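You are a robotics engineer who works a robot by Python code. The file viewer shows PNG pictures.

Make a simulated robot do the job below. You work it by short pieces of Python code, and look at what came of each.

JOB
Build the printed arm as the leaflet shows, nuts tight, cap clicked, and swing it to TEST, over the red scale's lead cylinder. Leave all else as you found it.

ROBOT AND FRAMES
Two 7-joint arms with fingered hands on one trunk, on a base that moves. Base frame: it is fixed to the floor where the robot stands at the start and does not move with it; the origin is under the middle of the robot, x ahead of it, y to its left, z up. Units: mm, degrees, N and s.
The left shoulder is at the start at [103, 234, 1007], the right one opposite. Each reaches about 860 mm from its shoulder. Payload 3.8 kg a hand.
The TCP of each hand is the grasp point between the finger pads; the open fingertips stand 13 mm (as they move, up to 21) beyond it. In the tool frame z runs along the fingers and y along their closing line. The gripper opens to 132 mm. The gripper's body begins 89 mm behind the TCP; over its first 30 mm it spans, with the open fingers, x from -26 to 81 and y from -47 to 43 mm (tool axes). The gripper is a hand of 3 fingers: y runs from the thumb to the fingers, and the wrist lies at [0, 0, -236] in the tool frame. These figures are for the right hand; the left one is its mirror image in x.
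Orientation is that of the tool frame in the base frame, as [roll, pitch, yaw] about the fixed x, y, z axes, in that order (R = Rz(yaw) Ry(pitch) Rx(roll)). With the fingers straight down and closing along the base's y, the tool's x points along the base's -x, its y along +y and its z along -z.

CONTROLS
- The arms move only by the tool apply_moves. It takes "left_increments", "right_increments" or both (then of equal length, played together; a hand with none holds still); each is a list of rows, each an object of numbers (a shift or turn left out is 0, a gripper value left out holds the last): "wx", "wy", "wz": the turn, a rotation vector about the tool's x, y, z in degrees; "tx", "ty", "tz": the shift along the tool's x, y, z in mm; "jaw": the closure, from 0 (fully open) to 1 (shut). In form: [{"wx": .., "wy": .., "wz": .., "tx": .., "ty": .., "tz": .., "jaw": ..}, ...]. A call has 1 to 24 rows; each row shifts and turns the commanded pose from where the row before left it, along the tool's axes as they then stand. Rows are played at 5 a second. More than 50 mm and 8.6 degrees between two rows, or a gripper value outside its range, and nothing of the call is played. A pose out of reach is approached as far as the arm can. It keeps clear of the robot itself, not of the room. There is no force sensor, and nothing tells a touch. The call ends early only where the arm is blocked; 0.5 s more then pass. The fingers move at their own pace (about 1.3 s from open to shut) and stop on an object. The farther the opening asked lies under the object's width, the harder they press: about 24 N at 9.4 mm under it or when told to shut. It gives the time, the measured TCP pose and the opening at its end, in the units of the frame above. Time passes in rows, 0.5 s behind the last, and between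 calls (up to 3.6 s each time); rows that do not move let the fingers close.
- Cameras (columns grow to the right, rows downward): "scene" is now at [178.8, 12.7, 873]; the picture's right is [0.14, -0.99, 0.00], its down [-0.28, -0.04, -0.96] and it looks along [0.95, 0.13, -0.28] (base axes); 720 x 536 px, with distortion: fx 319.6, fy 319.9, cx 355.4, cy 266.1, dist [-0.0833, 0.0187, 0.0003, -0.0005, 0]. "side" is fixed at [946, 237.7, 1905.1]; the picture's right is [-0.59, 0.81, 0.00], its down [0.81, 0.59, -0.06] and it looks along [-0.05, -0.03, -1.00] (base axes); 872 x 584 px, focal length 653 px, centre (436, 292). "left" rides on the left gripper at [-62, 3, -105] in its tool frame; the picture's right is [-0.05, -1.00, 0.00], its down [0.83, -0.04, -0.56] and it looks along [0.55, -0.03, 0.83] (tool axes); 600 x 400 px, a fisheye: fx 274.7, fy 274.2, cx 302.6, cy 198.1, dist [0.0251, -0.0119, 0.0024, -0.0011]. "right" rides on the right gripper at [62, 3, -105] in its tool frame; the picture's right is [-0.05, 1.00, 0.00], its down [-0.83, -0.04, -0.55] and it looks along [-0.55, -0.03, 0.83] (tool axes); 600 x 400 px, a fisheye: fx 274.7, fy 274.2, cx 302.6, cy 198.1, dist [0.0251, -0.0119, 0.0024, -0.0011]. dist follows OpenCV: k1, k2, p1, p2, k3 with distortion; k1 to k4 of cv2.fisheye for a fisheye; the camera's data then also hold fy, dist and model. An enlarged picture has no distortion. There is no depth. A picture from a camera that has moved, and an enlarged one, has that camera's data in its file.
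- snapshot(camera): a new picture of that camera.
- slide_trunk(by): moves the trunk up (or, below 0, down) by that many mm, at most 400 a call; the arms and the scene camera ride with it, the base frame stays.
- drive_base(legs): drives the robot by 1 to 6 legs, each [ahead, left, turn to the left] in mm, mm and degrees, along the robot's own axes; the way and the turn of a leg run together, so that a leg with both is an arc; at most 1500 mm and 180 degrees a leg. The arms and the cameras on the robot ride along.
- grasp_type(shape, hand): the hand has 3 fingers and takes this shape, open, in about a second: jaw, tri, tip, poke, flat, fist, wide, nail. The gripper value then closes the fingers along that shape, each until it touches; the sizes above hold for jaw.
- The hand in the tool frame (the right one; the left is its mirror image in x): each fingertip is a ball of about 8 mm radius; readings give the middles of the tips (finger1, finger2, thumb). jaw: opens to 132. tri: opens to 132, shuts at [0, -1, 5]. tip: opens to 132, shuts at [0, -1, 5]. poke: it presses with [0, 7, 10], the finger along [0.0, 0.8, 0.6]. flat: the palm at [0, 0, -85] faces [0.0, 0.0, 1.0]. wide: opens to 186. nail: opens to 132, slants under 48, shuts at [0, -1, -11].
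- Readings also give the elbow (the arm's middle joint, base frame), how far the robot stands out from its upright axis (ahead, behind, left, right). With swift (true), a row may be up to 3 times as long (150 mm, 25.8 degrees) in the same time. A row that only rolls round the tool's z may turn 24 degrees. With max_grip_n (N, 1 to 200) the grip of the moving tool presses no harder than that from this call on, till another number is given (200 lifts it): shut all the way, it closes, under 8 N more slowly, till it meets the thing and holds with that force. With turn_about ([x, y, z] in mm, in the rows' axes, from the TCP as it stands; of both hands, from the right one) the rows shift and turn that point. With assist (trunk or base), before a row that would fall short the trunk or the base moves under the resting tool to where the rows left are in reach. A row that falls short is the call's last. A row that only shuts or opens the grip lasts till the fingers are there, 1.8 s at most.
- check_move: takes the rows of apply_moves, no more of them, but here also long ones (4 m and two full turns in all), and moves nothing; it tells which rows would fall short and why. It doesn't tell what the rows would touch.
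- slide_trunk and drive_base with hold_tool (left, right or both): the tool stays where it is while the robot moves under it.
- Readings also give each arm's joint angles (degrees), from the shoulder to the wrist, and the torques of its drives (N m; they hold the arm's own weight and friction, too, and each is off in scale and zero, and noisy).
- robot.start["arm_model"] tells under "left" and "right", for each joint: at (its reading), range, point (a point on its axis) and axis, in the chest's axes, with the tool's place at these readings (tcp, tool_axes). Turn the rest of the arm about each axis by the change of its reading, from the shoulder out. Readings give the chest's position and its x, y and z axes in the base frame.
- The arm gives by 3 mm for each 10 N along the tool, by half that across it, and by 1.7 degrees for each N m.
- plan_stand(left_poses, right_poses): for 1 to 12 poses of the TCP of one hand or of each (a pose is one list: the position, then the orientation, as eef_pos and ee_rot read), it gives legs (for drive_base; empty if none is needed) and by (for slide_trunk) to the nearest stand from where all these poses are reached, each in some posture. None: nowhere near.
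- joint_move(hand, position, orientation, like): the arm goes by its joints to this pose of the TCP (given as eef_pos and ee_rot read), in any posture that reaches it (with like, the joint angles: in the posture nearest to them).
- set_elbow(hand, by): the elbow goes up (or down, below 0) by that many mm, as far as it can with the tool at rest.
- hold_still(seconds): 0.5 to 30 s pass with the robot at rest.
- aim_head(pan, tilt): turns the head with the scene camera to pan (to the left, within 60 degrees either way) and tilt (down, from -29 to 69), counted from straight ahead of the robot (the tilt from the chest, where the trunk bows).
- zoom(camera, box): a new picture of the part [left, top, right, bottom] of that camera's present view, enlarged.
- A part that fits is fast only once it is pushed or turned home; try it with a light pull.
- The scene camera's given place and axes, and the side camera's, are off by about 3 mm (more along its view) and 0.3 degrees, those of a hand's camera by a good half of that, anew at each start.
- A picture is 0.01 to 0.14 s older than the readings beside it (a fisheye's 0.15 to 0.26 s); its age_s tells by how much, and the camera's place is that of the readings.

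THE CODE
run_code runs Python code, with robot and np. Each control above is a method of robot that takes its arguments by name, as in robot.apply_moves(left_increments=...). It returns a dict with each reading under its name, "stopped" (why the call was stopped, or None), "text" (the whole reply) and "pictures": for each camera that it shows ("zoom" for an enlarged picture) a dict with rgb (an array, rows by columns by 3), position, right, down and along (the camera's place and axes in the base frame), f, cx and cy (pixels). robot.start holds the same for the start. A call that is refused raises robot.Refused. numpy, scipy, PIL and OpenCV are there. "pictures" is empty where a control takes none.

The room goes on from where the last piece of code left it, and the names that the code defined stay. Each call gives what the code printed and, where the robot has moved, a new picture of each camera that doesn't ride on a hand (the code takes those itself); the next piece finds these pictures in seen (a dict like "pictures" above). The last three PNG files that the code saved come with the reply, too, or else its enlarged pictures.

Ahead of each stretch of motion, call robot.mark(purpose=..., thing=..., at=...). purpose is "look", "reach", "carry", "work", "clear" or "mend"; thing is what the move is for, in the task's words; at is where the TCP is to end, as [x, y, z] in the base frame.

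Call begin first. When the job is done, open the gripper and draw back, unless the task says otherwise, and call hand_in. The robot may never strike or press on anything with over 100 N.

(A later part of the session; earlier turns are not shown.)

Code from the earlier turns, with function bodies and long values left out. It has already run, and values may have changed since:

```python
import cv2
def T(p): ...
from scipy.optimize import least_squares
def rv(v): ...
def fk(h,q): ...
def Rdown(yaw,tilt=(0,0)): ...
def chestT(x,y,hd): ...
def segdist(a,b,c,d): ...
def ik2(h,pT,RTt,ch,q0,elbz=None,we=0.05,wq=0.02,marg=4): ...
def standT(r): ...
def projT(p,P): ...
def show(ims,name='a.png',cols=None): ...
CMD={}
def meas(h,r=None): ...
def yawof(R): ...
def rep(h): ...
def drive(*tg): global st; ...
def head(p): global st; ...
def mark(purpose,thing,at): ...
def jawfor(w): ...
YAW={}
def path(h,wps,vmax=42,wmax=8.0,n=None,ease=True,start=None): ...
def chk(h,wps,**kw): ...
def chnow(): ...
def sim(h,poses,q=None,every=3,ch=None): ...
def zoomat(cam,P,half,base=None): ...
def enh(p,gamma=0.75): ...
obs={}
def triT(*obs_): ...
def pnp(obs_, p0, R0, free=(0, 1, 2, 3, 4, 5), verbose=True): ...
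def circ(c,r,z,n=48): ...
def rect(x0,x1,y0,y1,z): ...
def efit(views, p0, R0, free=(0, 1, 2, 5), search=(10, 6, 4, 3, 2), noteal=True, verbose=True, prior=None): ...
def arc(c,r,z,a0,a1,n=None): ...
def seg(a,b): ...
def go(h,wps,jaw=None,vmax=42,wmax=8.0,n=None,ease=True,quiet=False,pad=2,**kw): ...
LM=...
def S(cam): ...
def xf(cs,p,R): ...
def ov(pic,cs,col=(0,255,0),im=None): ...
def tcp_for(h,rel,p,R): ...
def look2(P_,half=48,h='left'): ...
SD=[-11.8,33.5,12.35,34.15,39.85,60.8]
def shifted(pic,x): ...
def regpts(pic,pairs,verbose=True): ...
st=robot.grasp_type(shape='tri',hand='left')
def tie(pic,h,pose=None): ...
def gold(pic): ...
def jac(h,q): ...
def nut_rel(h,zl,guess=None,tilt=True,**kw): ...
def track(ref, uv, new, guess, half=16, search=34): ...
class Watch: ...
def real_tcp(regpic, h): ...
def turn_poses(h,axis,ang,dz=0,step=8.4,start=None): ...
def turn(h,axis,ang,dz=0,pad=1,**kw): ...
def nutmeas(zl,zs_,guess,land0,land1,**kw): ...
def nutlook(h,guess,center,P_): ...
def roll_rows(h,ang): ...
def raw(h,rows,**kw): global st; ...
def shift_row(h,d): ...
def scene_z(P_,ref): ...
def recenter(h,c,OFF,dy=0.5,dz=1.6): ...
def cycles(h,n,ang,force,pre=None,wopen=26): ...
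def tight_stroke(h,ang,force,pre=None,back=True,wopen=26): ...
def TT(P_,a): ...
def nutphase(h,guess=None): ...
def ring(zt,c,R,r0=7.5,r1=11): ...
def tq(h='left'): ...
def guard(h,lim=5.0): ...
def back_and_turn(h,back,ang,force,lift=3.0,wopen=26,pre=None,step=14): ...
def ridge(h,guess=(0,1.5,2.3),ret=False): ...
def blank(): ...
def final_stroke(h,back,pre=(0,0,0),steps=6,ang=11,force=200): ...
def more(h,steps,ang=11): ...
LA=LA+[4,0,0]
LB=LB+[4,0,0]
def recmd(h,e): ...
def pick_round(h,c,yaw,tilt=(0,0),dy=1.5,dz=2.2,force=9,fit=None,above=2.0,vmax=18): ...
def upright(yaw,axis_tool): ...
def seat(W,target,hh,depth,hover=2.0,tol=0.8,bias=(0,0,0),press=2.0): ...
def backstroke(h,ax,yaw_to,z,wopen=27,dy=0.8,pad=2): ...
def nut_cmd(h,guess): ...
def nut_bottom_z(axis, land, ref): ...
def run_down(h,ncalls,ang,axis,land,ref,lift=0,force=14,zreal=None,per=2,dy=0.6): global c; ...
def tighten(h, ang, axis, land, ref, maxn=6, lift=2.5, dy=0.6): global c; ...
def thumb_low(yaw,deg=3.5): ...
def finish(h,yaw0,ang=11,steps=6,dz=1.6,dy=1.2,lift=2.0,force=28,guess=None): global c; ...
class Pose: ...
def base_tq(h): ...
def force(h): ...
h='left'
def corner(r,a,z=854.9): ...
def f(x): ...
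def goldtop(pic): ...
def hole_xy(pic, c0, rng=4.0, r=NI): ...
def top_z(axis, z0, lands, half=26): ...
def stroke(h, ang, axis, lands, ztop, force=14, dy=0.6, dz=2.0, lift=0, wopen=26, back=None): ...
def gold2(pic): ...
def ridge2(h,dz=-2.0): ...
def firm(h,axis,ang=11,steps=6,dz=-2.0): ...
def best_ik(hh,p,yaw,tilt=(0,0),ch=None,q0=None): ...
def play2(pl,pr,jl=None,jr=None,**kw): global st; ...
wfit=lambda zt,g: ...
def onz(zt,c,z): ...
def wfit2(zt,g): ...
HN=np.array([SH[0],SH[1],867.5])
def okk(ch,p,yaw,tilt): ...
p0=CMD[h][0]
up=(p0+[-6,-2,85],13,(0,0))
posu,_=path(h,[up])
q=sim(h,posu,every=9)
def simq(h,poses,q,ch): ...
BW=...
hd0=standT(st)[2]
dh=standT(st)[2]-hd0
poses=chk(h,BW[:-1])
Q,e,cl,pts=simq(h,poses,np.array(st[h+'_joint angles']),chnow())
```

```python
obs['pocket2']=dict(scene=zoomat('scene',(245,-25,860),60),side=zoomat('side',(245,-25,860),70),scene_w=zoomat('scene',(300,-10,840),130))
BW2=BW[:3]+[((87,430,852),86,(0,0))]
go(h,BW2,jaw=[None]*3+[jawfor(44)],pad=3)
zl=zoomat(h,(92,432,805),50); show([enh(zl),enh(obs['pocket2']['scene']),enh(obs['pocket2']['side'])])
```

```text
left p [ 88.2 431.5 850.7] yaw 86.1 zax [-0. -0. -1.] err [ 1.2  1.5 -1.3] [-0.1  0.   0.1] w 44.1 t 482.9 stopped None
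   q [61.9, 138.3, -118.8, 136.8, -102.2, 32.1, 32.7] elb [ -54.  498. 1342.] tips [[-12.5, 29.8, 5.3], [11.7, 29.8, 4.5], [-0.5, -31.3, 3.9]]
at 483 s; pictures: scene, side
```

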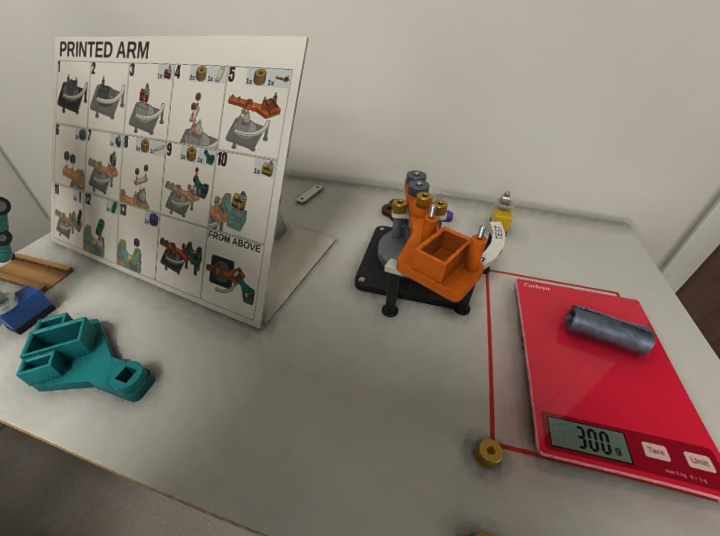

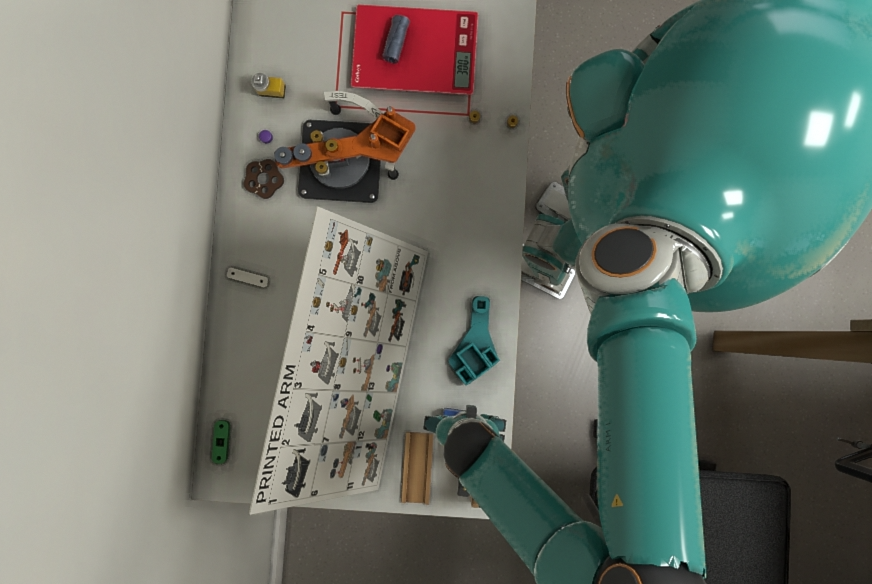

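```python
obs['Lblue']=dict(full=S(h),srv=zl,nutD=zoomat(h,(103,496,773),30),fing=zoomat(h,(52,500,850),70),teal=zoomat(h,(66,310,785),95),pose=meas(h))
obs['teal_scene']=zoomat('scene',(66,305,780),85)
show([enh(zl),enh(obs['Lblue']['full']),enh(obs['Lblue']['teal']),enh(obs['Lblue']['fing'])],cols=2)
show([enh(obs['pocket2']['scene']),enh(obs['pocket2']['side']),enh(obs['teal_scene'])],'b.png',cols=2)
```

```text
at 483 s; pictures: a.png, b.png
```

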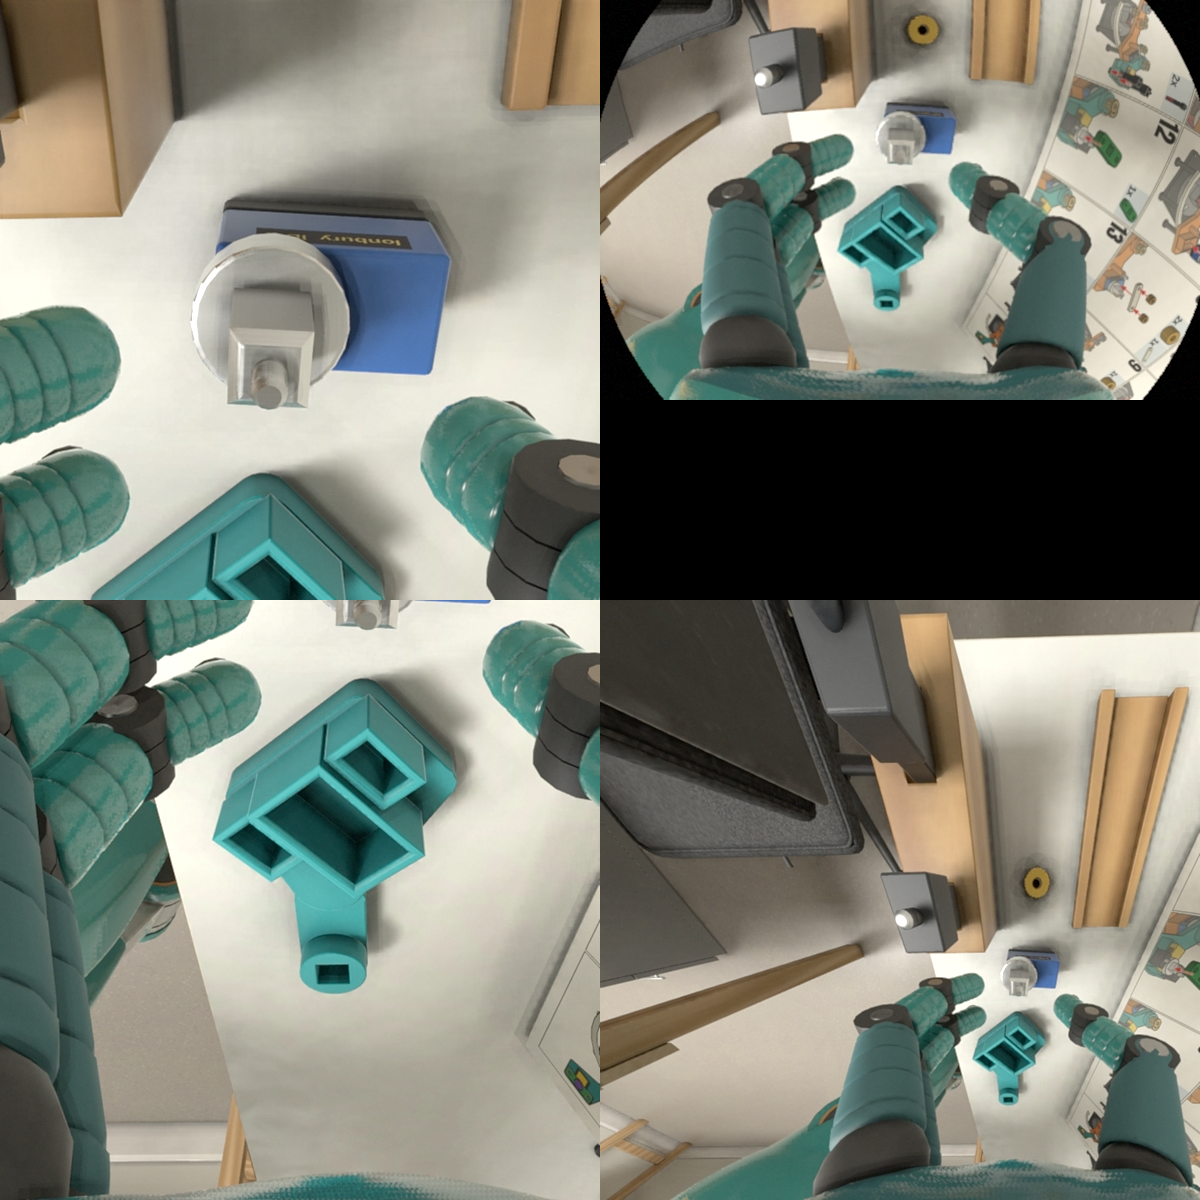

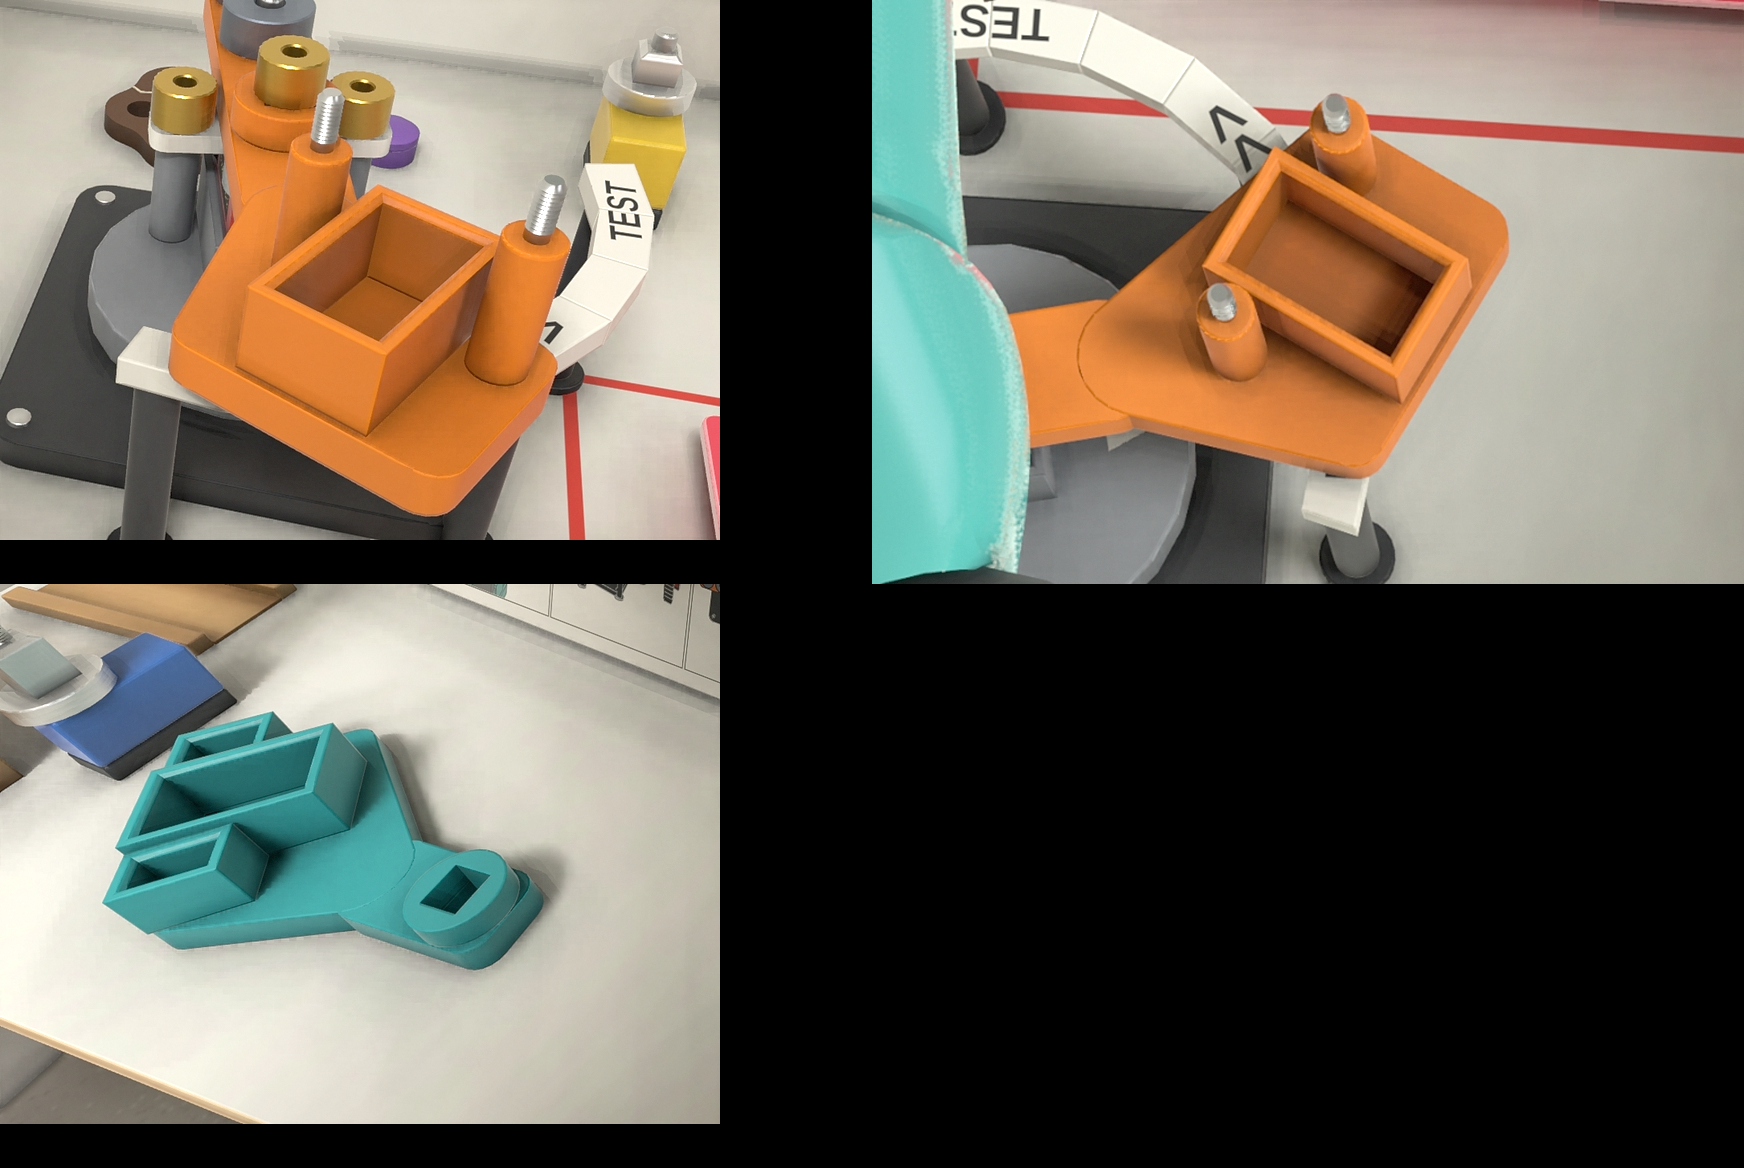

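```python
zt=tie(zl,h,CMD[h]); e_=meas(h)[0]-CMD[h][0]
xa,xb,w_,hb,hd,hs=SD
SV=[seg((xa+1,w_,0),(xb-1,w_,0)),seg((16,w_-1,hb),(xb-2,w_-1,hb)),seg((xb-.3,w_-1,hb-.5),(xb-.3,-w_+1,hb-.5)),seg((14,-w_+.3,hb-.3),(xb-1,-w_+.3,hb-.3)),arc((0,0),15,hd-.3,130,230),arc((0,0),15,hd-.3,-50,50),arc((0,0),15,hd-5.5,50,130),seg((-7,-7,hs-1),(7,-7,hs-1)),seg((7,-6,hs-1),(7,6,hs-1)),seg((-7,-6,hs-1),(-7,6,hs-1))]
pb,Rb=efit([(zt,SV)],np.array([87,432.5,760.6])-e_,rv([0,0,-4]),free=(0,1,5),search=(14,10,6,4,3,2))
pb2,Rb2=efit([(zt,SV)],pb,Rb,free=(0,1,2,5),search=(4,3,2))
show([cv2.resize(ov(zt,xf(SV+[circ((0,0),2.3,71.7)],pb2,Rb2)),None,fx=1.5,fy=1.5,interpolation=cv2.INTER_CUBIC)]); print(e_)
```

```text
fit [ 86.18 431.02 761.9 ] yaw -2.55 tilt [0. 0.] n 266 / 313 med 0.62
fit [ 86.15 431.28 762.55] yaw -2.53 tilt [0. 0.] n 269 / 313 med 0.51
[ 1.24  1.52 -1.3 ]
at 483 s; pictures: a.png
```

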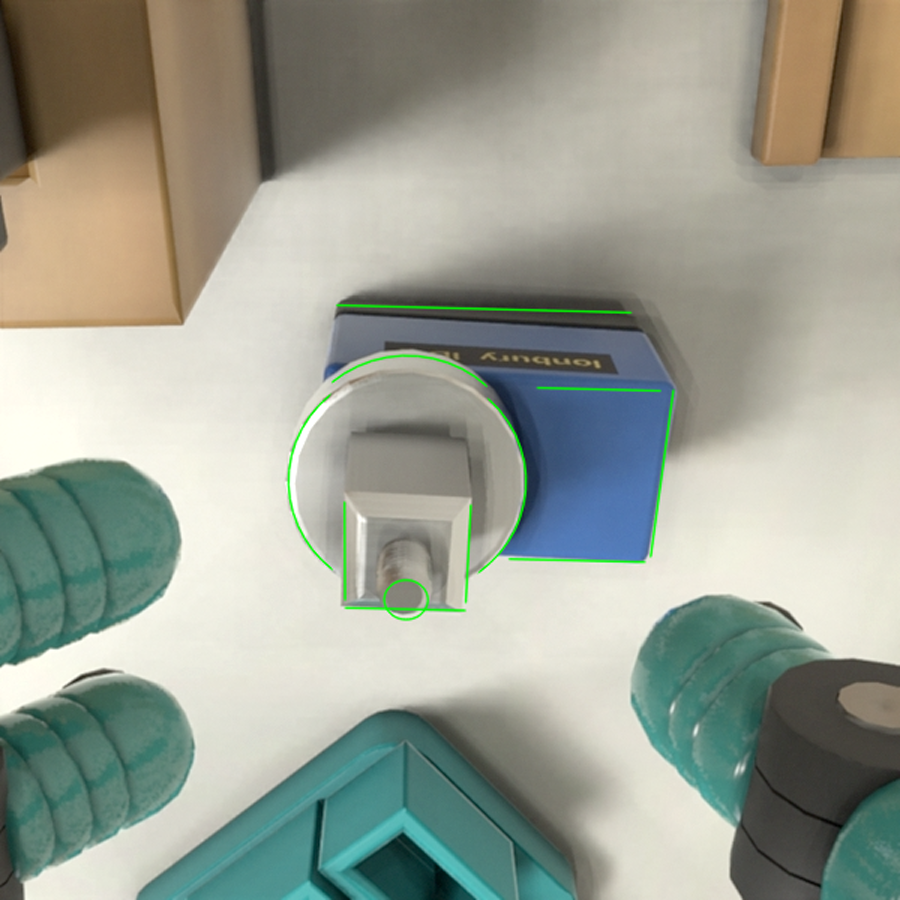

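```python
pb=(pb+pb2)/2; yb=87.5; tl=thumb_low(yb,2.5); tg=pb+[0,0,56.5]-Rdown(yb,tl)@np.array([0,0.4,0])
go(h,[(tg+[0,0,14],yb,tl),(tg,yb,tl)],vmax=16,jaw=[jawfor(34)],pad=3)
zt=tie(zoomat(h,(92,432,805),42),h,CMD[h]); e_=meas(h)[0]-CMD[h][0]
pb2,Rb2=efit([(zt,SV)],np.array([87.4,432.6,760.9])-e_,rv([0,0,-2.5]),free=(0,1,2,5),search=(14,10,6,4,3,2),prior=[0,0,1.5,0])
print('shaft in tool',(CMD[h][1].T@(pb2+[0,0,56.5]-CMD[h][0])).round(1))
show([cv2.resize(ov(zt,xf(SV+[circ((0,0),2.3,71.7)],pb2,Rb2)),None,fx=1.5,fy=1.5,interpolation=cv2.INTER_CUBIC)])
```

```text
left p [ 86.8 433.5 818.1] yaw 87.3 zax [-0.04 -0.   -1.  ] err [ 0.2  2.4 -0.6] [-0.2  0.  -0.2] w 33.1 t 484.4 stopped None
   q [62.1, 130.3, -122.8, 132.8, -106.1, 29.4, 39.7] elb [ -13.  503. 1322.] tips [[-12.3, 25.0, 5.0], [12.4, 25.2, 5.1], [0.4, -26.5, 3.5]]
fit [ 86.12 428.68 757.95] yaw -4.03 tilt [0. 0.] n 174 / 313 med 0.24
shaft in tool [2.5 0.1 4.3]
at 484 s; pictures: scene, side, a.png
```

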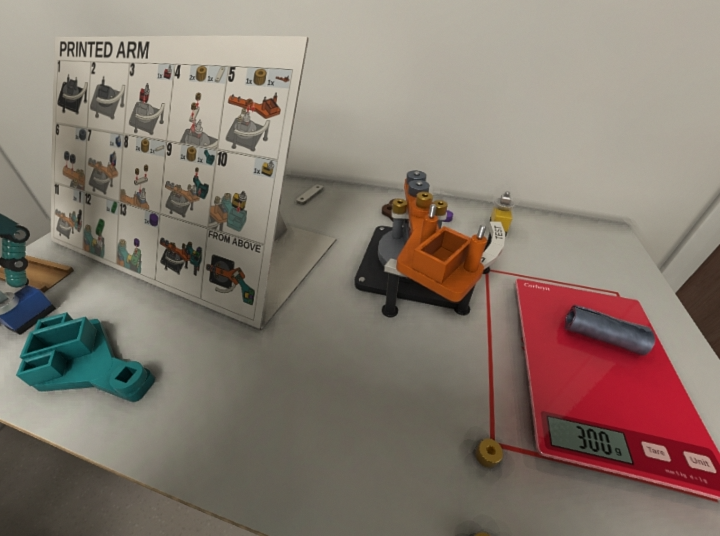

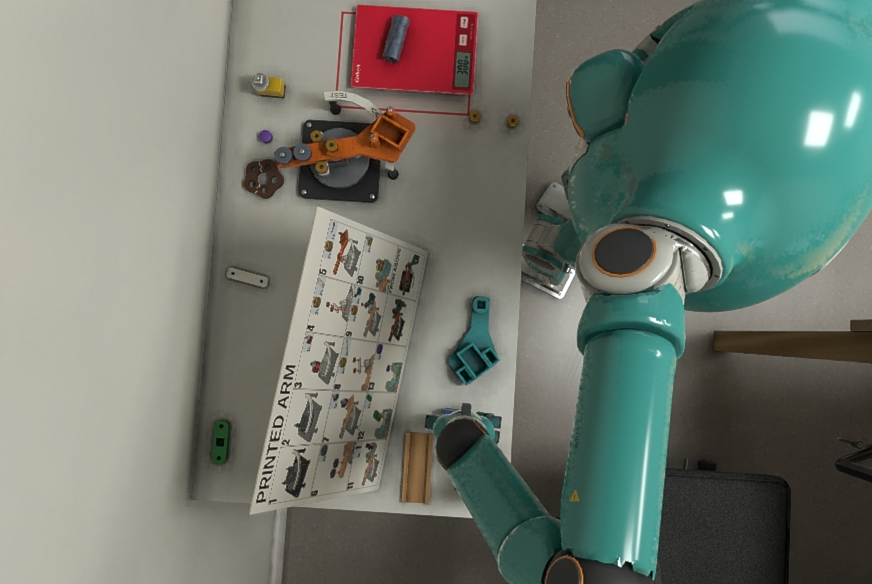

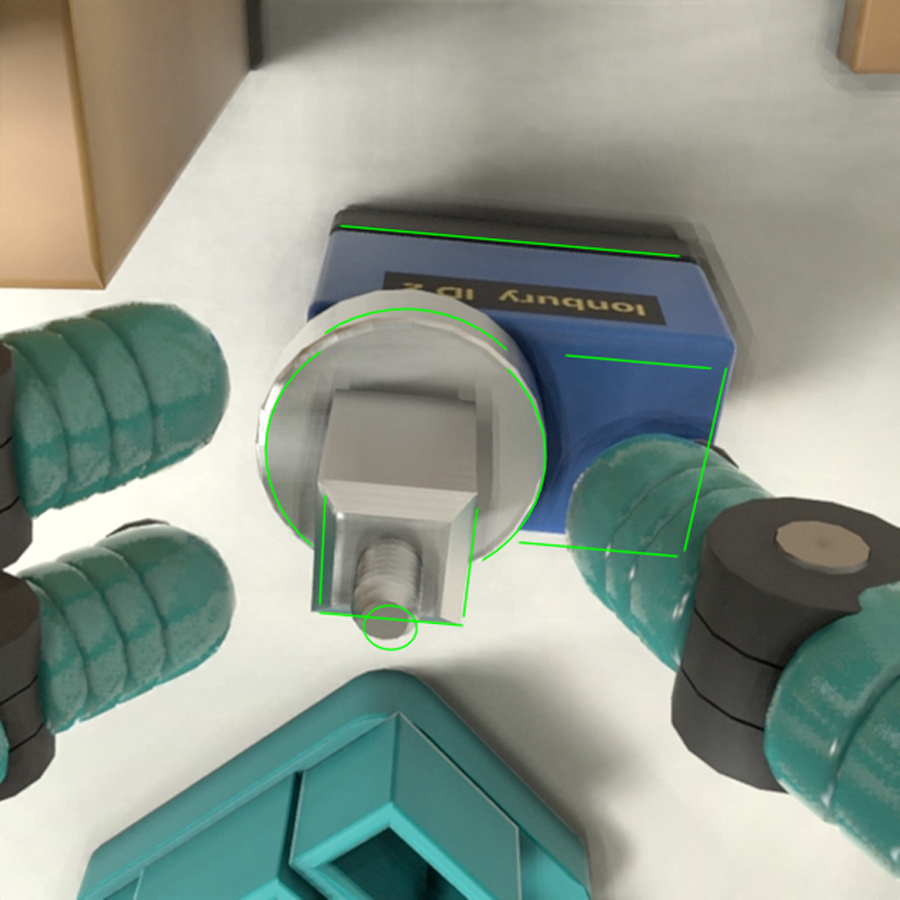

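```python
pb2,Rb2=efit([(zt,SV)],pb+[-0.3,0,0],rv([0,0,-2.5]),free=(0,1,2,5),search=(7,5,4,3,2),prior=[0,0,0.5,0])
print('shaft in tool',(CMD[h][1].T@(pb2+[0,0,56.5]-CMD[h][0])).round(1))
show([cv2.resize(ov(zt,xf(SV+[circ((0,0),2.3,71.7)],pb2,Rb2)),None,fx=1.5,fy=1.5,interpolation=cv2.INTER_CUBIC)])
```

```text
fit [ 85.87 431.83 762.67] yaw -3.92 tilt [0. 0.] n 212 / 313 med 0.55
shaft in tool [-0.7  0.7 -0.4]
at 484 s; pictures: a.png
```

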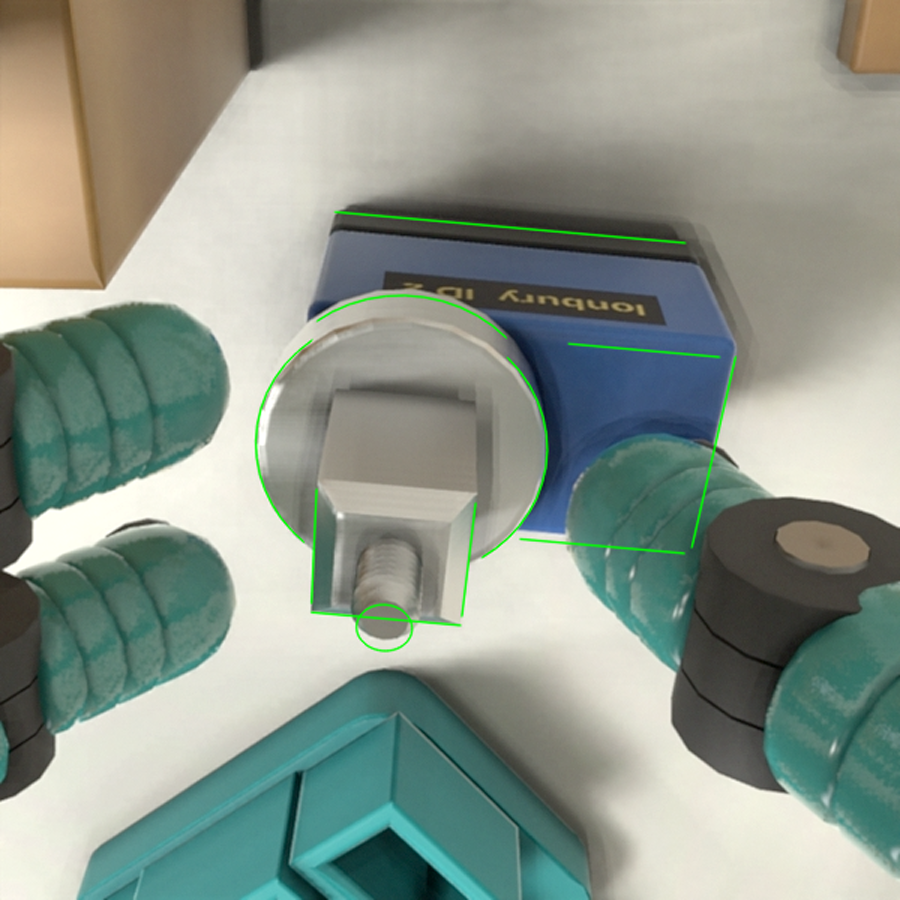

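```python
raw(h,[dict(jaw=1.0),dict(tz=0.0)],max_grip_n=18); rep(h)
zt=tie(zoomat(h,(92,432,805),42),h,CMD[h])
pb3,Rb3=efit([(zt,SV)],pb2,Rb2,free=(0,1,2,5),search=(7,5,4,3,2),prior=[0,0,0.5,0])
RELS=(CMD[h][1].T@(pb3-CMD[h][0]),CMD[h][1].T@Rb3); print(RELS[0].round(1))
im1=ov(zt,xf(SV,pb3,Rb3))
ps,pd=obs['pocket2']['scene'],obs['pocket2']['side']
print('screws',projT(ps,LM['scBL']),projT(ps,LM['scFL']),projT(ps,HN))
ps=regpts(ps,[(LM['scBL'],np.array([105,197.])),(LM['scFL'],np.array([18.5,416.5])),(HN,np.array([294,51.]))])
for nm,a,b in [('L',(249,289),(525,377)),('Bk',(380,186),(331,268)),('F',(386,348),(598,259)),('os1',(331,93),(348,296)),('os2',(553,181),(463,106))]:
    print(nm,*[np.round(x,2) for x in triT((ps,a),(pd,b))])
show([im1])
```

```text
left p [ 86.8 433.5 818.1] yaw 87.3 zax [-0.04 -0.   -1.  ] err [ 0.2  2.4 -0.6] [-0.2  0.  -0.2] w 6.6 t 486.1 stopped None
   q [62.1, 130.3, -122.8, 132.8, -106.1, 29.4, 39.7] elb [ -13.  503. 1322.] tips [[-11.7, 13.1, 4.4], [12.3, 9.9, 4.2], [-0.3, -10.8, 4.5]]
fit [ 85.6  432.13 761.76] yaw -5.72 tilt [0. 0.] n 169 / 313 med 0.52
[-1.  -1.5 56.9]
screws [[106.04 197.32]] [[ 20.29 417.68]] [[296.56  55.06]]
reg [0.56 0.6 ] [-0.5 -1.4 -0.1 -0.9  0.5  1.8]
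L [221.83  -3.84 866.94] [0.03 0.03]
Bk [269.82 -27.62 867.12] [0.59 0.59]
F [206.31 -32.88 869.63] [0.26 0.26]
os1 [262.17 -12.91 893.8 ] [0.28 0.28]
os2 [238.62 -59.45 893.9 ] [0.28 0.28]
at 486 s; pictures: scene, side, a.png
```

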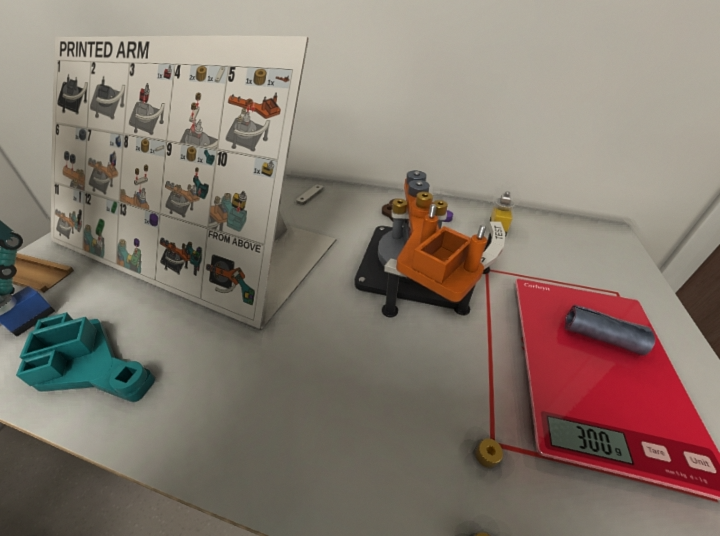

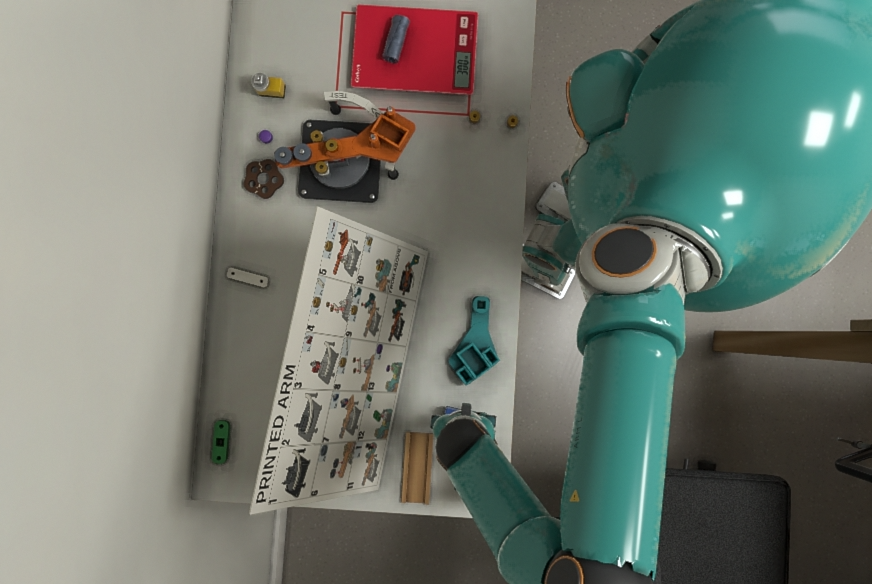

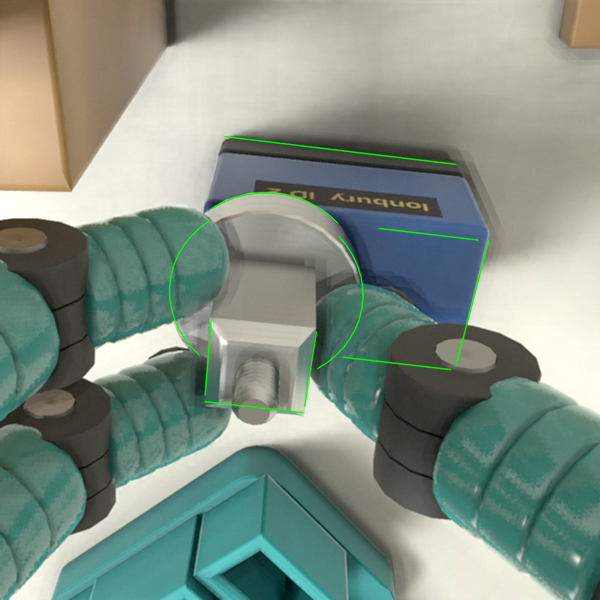

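```python
PK=np.array([228.55,-25.5,844.8]); RPK=rv([0,0,-26.6])
tp,ty_,tt=tcp_for(h,RELS,PK+[0,0,23+8],RPK); print(tp,ty_,tt)
p0=CMD[h][0]
wps=[(p0+[1,-2,32],yb,tl),((102,385,872),84,(-4,8)),((115,300,880),78,(-6,13)),((138,160,905),70,(-2,15)),((185,25,945),66,(0,6)),(tp+[-4,3,10],ty_,tt),(tp,ty_,tt)]
poses=chk(h,wps); Q,e,cl,pts=simq(h,poses,np.array(st[h+'_joint angles']),chnow()); print(e,cl,Q.max(0).round(0),Q.min(0).round(0))
for p_,R_ in poses[:12]: print((p_+R_@RELS[0]).round(0),(p_+R_@(RELS[0]+RELS[1]@[33,0,0])).round(0))
blank()
```

```text
[229.1  -26.78 932.75] 66.61625274596261 [0.99 2.29]
14 every row is in reach
left fingertips at the last pose, as now bent (base frame): [[737.0, 12.0, 928.0], [714.0, 6.0, 929.0], [729.0, -13.0, 928.0]]
0.006984178024471716 162.82214618989823 [ 96. 137. -88. 141. -79.  76.  76.] [  62.   61. -119.  114. -101.   33.   26.]
[ 86. 431. 785.] [119. 428. 785.]
[ 92. 403. 810.] [125. 398. 809.]
[ 98. 361. 818.] [130. 354. 815.]
[101. 318. 822.] [133. 311. 817.]
[106. 278. 827.] [137. 268. 822.]
[111. 238. 833.] [142. 227. 828.]
[117. 199. 841.] [147. 187. 835.]
[125. 160. 849.] [154. 147. 843.]
[135. 122. 861.] [165. 108. 855.]
[149.  85. 874.] [179.  71. 870.]
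[167.  49. 886.] [196.  34. 883.]
[190.  13. 888.] [219.  -2. 887.]
at 486 s; pictures: scene, side, a.png
```

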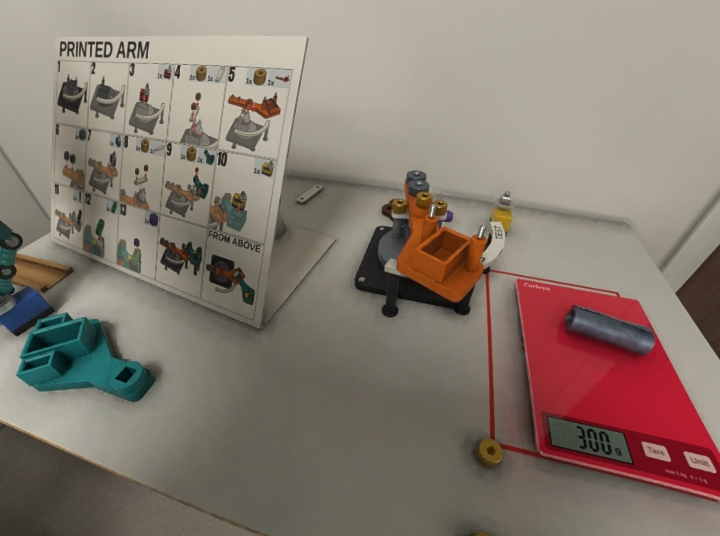

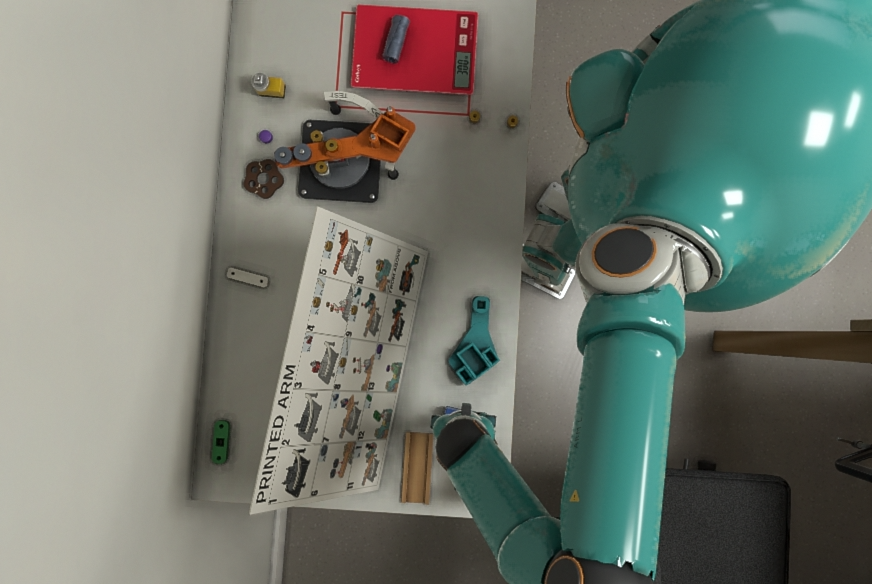

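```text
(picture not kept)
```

```python
mark('carry','blue servo',tp-[0,0,31]); go(h,wps,vmax=36,pad=3)
zl,zs=look2(PK+[8,-4,48],48); show([enh(zl),enh(zs)])
```

```text
left p [228.9 -26.8 932.1] yaw 66.8 zax [-0.04  0.02 -1.  ] err [-0.2  0.  -0.7] [-0.  -0.1  0.2] w 5.6 t 490.4 stopped None
   q [93.8, 61.0, -85.7, 114.2, -84.3, 77.0, 75.0] elb [ 252.  258. 1240.] tips [[-11.8, 13.3, 5.9], [11.8, 8.6, 3.3], [0.0, -8.7, 4.6]]
at 490 s; pictures: scene, side, a.png
```

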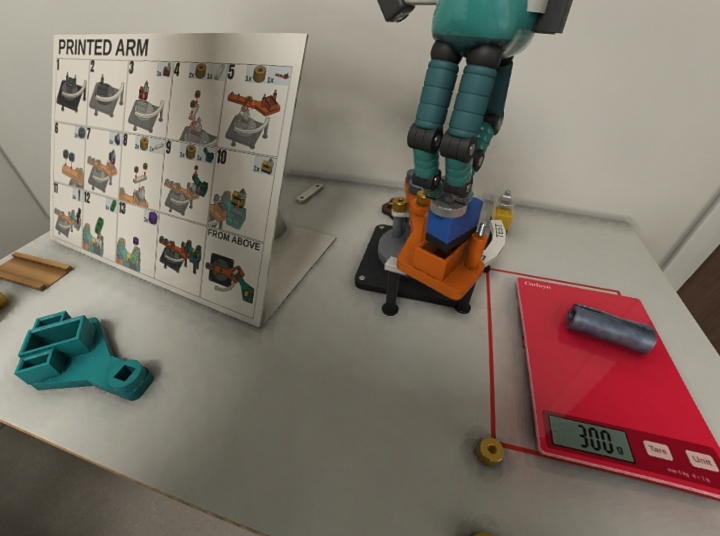

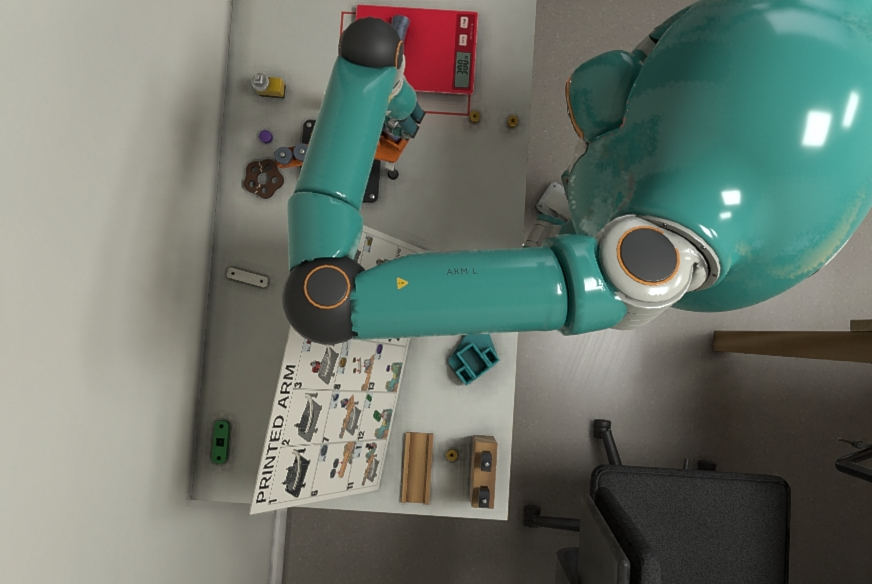

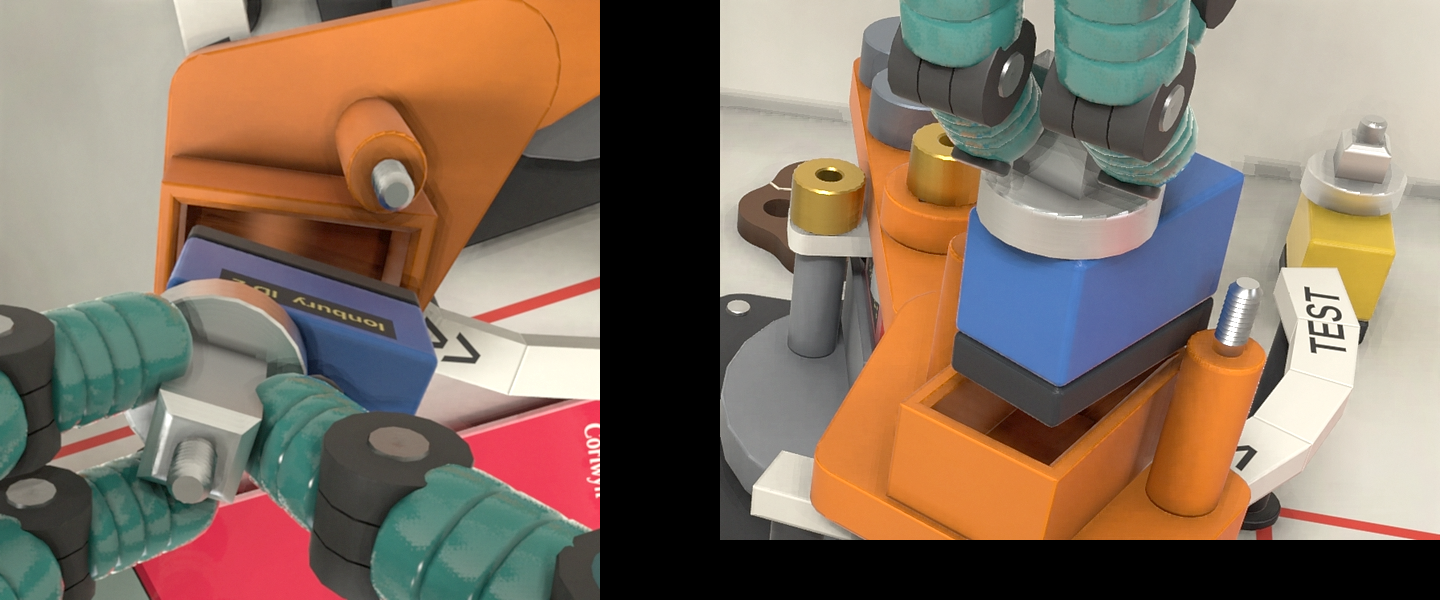

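```python
def PKp(x,y,z): return PK+RPK@np.array([x,y,z],float)
OS1=np.array([262.17,-12.91,893.8]); OS2=np.array([238.62,-59.45,893.9])
cL,cB,cF=PKp(-16,16.7,23),PKp(37.7,16.7,23),PKp(-16,-16.7,23)
landL=[(OS1,np.array([397,192.])),(cL,np.array([163,179.])),(cB,np.array([438,218.]))]; landS=[(OS2,np.array([525,285.])),(cL,np.array([180,401.])),(cF,np.array([336,467.]))]
rl=regpts(zl,landL); rs=regpts(zs,landS)
ob=[(rl,(xa+.5,w_-.3,0),(197,225)),(rl,(xb-.5,w_-.3,0),(417,290)),(rl,(xb-.5,w_-.5,hb-.5),(437,360)),(rl,(0,0,71.7),(191,486)),(rs,(xa+.3,w_-.5,0),(232,368)),(rs,(xa+.5,-w_+.5,0),(338,428)),(rs,(xb-.5,-w_+.5,hb-.5),(523,174))]
pS,RS=pnp([(a,b,np.array(c_,float)) for a,b,c_ in ob],PK+[0,0,31],rv([0,0,-36]))
CL=[seg((xa+2,w_,0),(xb-2,w_,0)),seg((xb-.3,w_-.3,1),(xb-.3,w_-.3,hb-2)),seg((xb-.3,w_-2,hb-.4),(xb-.3,0,hb-.4)),seg((xa+.3,w_-.3,1),(xa+.3,w_-.3,hb-8)),arc((0,0),15,hd-5.7,60,120),seg((-7,-7,hs-1.7),(7,-7,hs-1.7)),seg((-7,7,hs-1.7),(7,7,hs-1.7)),seg((-7,7,hs-1.7),(-7,-7,hs-1.7)),circ((0,0),2.1,71.7,16)]
CS=[seg((xa,w_-2,0),(xa,-w_+2,0)),seg((xa+2,-w_,0),(xb-8,-w_,0)),seg((xa+.3,w_-.3,1),(xa+.3,w_-.3,hb-2)),seg((xb-.3,-w_+.3,8),(xb-.3,-w_+.3,hb-2)),seg((xb-.3,-w_+2,hb-.3),(xb-.3,-2,hb-.3)),arc((0,0),15,hd-5.7,150,280)]
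pS,RS=efit([(rl,CL),(rs,CS)],pS,RS,free=range(6),search=(6,4,3,2))
RIM=xf([rect(-16,37.7,-16.7,16.7,23),rect(-12.3,34,-12.9,12.9,22)],PK,RPK)
show([cv2.resize(ov(p_,RIM,(0,0,255),ov(p_,xf(c_,pS,RS))),None,fx=1.35,fy=1.35,interpolation=cv2.INTER_CUBIC) for p_,c_ in ((rl,CL),(rs,CS))])
```

```text
reg [ 1.75 -0.91] [ 1.1 -0.5 -3.1  2.3  1.8 -1.7]
reg [0.51 1.53] [-0.1 -5.8 -0.1 -2.5  0.2  8.1]
pnp [228.24 -28.37 874.2 ] rot [ -2.38  -2.42 -35.15] res [-1.9  0.4  1.7  1.4  2.1 -0.6 -0.3  0.8  0.8  2.6 -3.1  0.3  0.1 -1.1]
fit [228.02 -28.19 874.56] yaw -35.97 tilt [-3.11 -1.65] n 435 / 478 med 0.37
at 490 s; pictures: a.png
```

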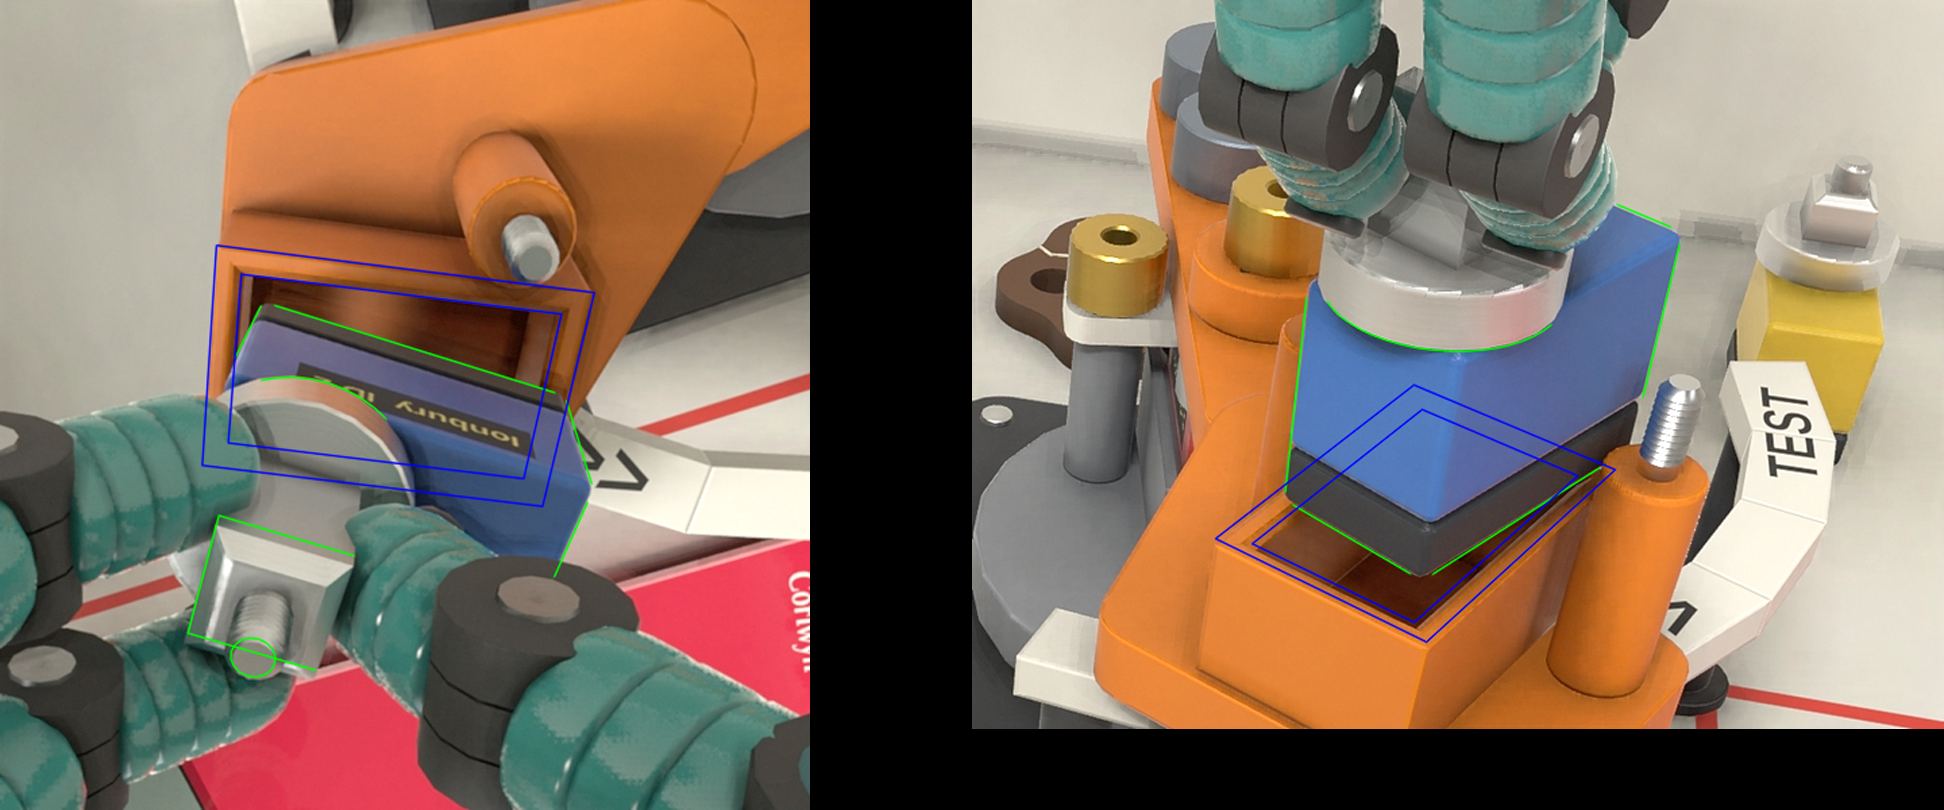

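```python
def sh_of(r,z): return T(r['position'])-T(z['position'])
xL=least_squares(lambda x:(T(shifted(zl,x)['position'])-T(rl['position'])),np.zeros(2)).x; xS=least_squares(lambda x:(T(shifted(zs,x)['position'])-T(rs['position'])),np.zeros(2)).x
a=shifted(zoomat(h,PKp(10,8,23),32),xL); b=shifted(zoomat('scene',PKp(2,-4,23),30),xS)
show([cv2.resize(ov(p_,RIM,(0,0,255)),None,fx=1.38,fy=1.38,interpolation=cv2.INTER_CUBIC) for p_ in (a,b)])
show([cv2.resize(enh(p_),None,fx=1.38,fy=1.38,interpolation=cv2.INTER_CUBIC) for p_ in (a,b)],'b.png')
```

```text
at 490 s; pictures: a.png, b.png
```

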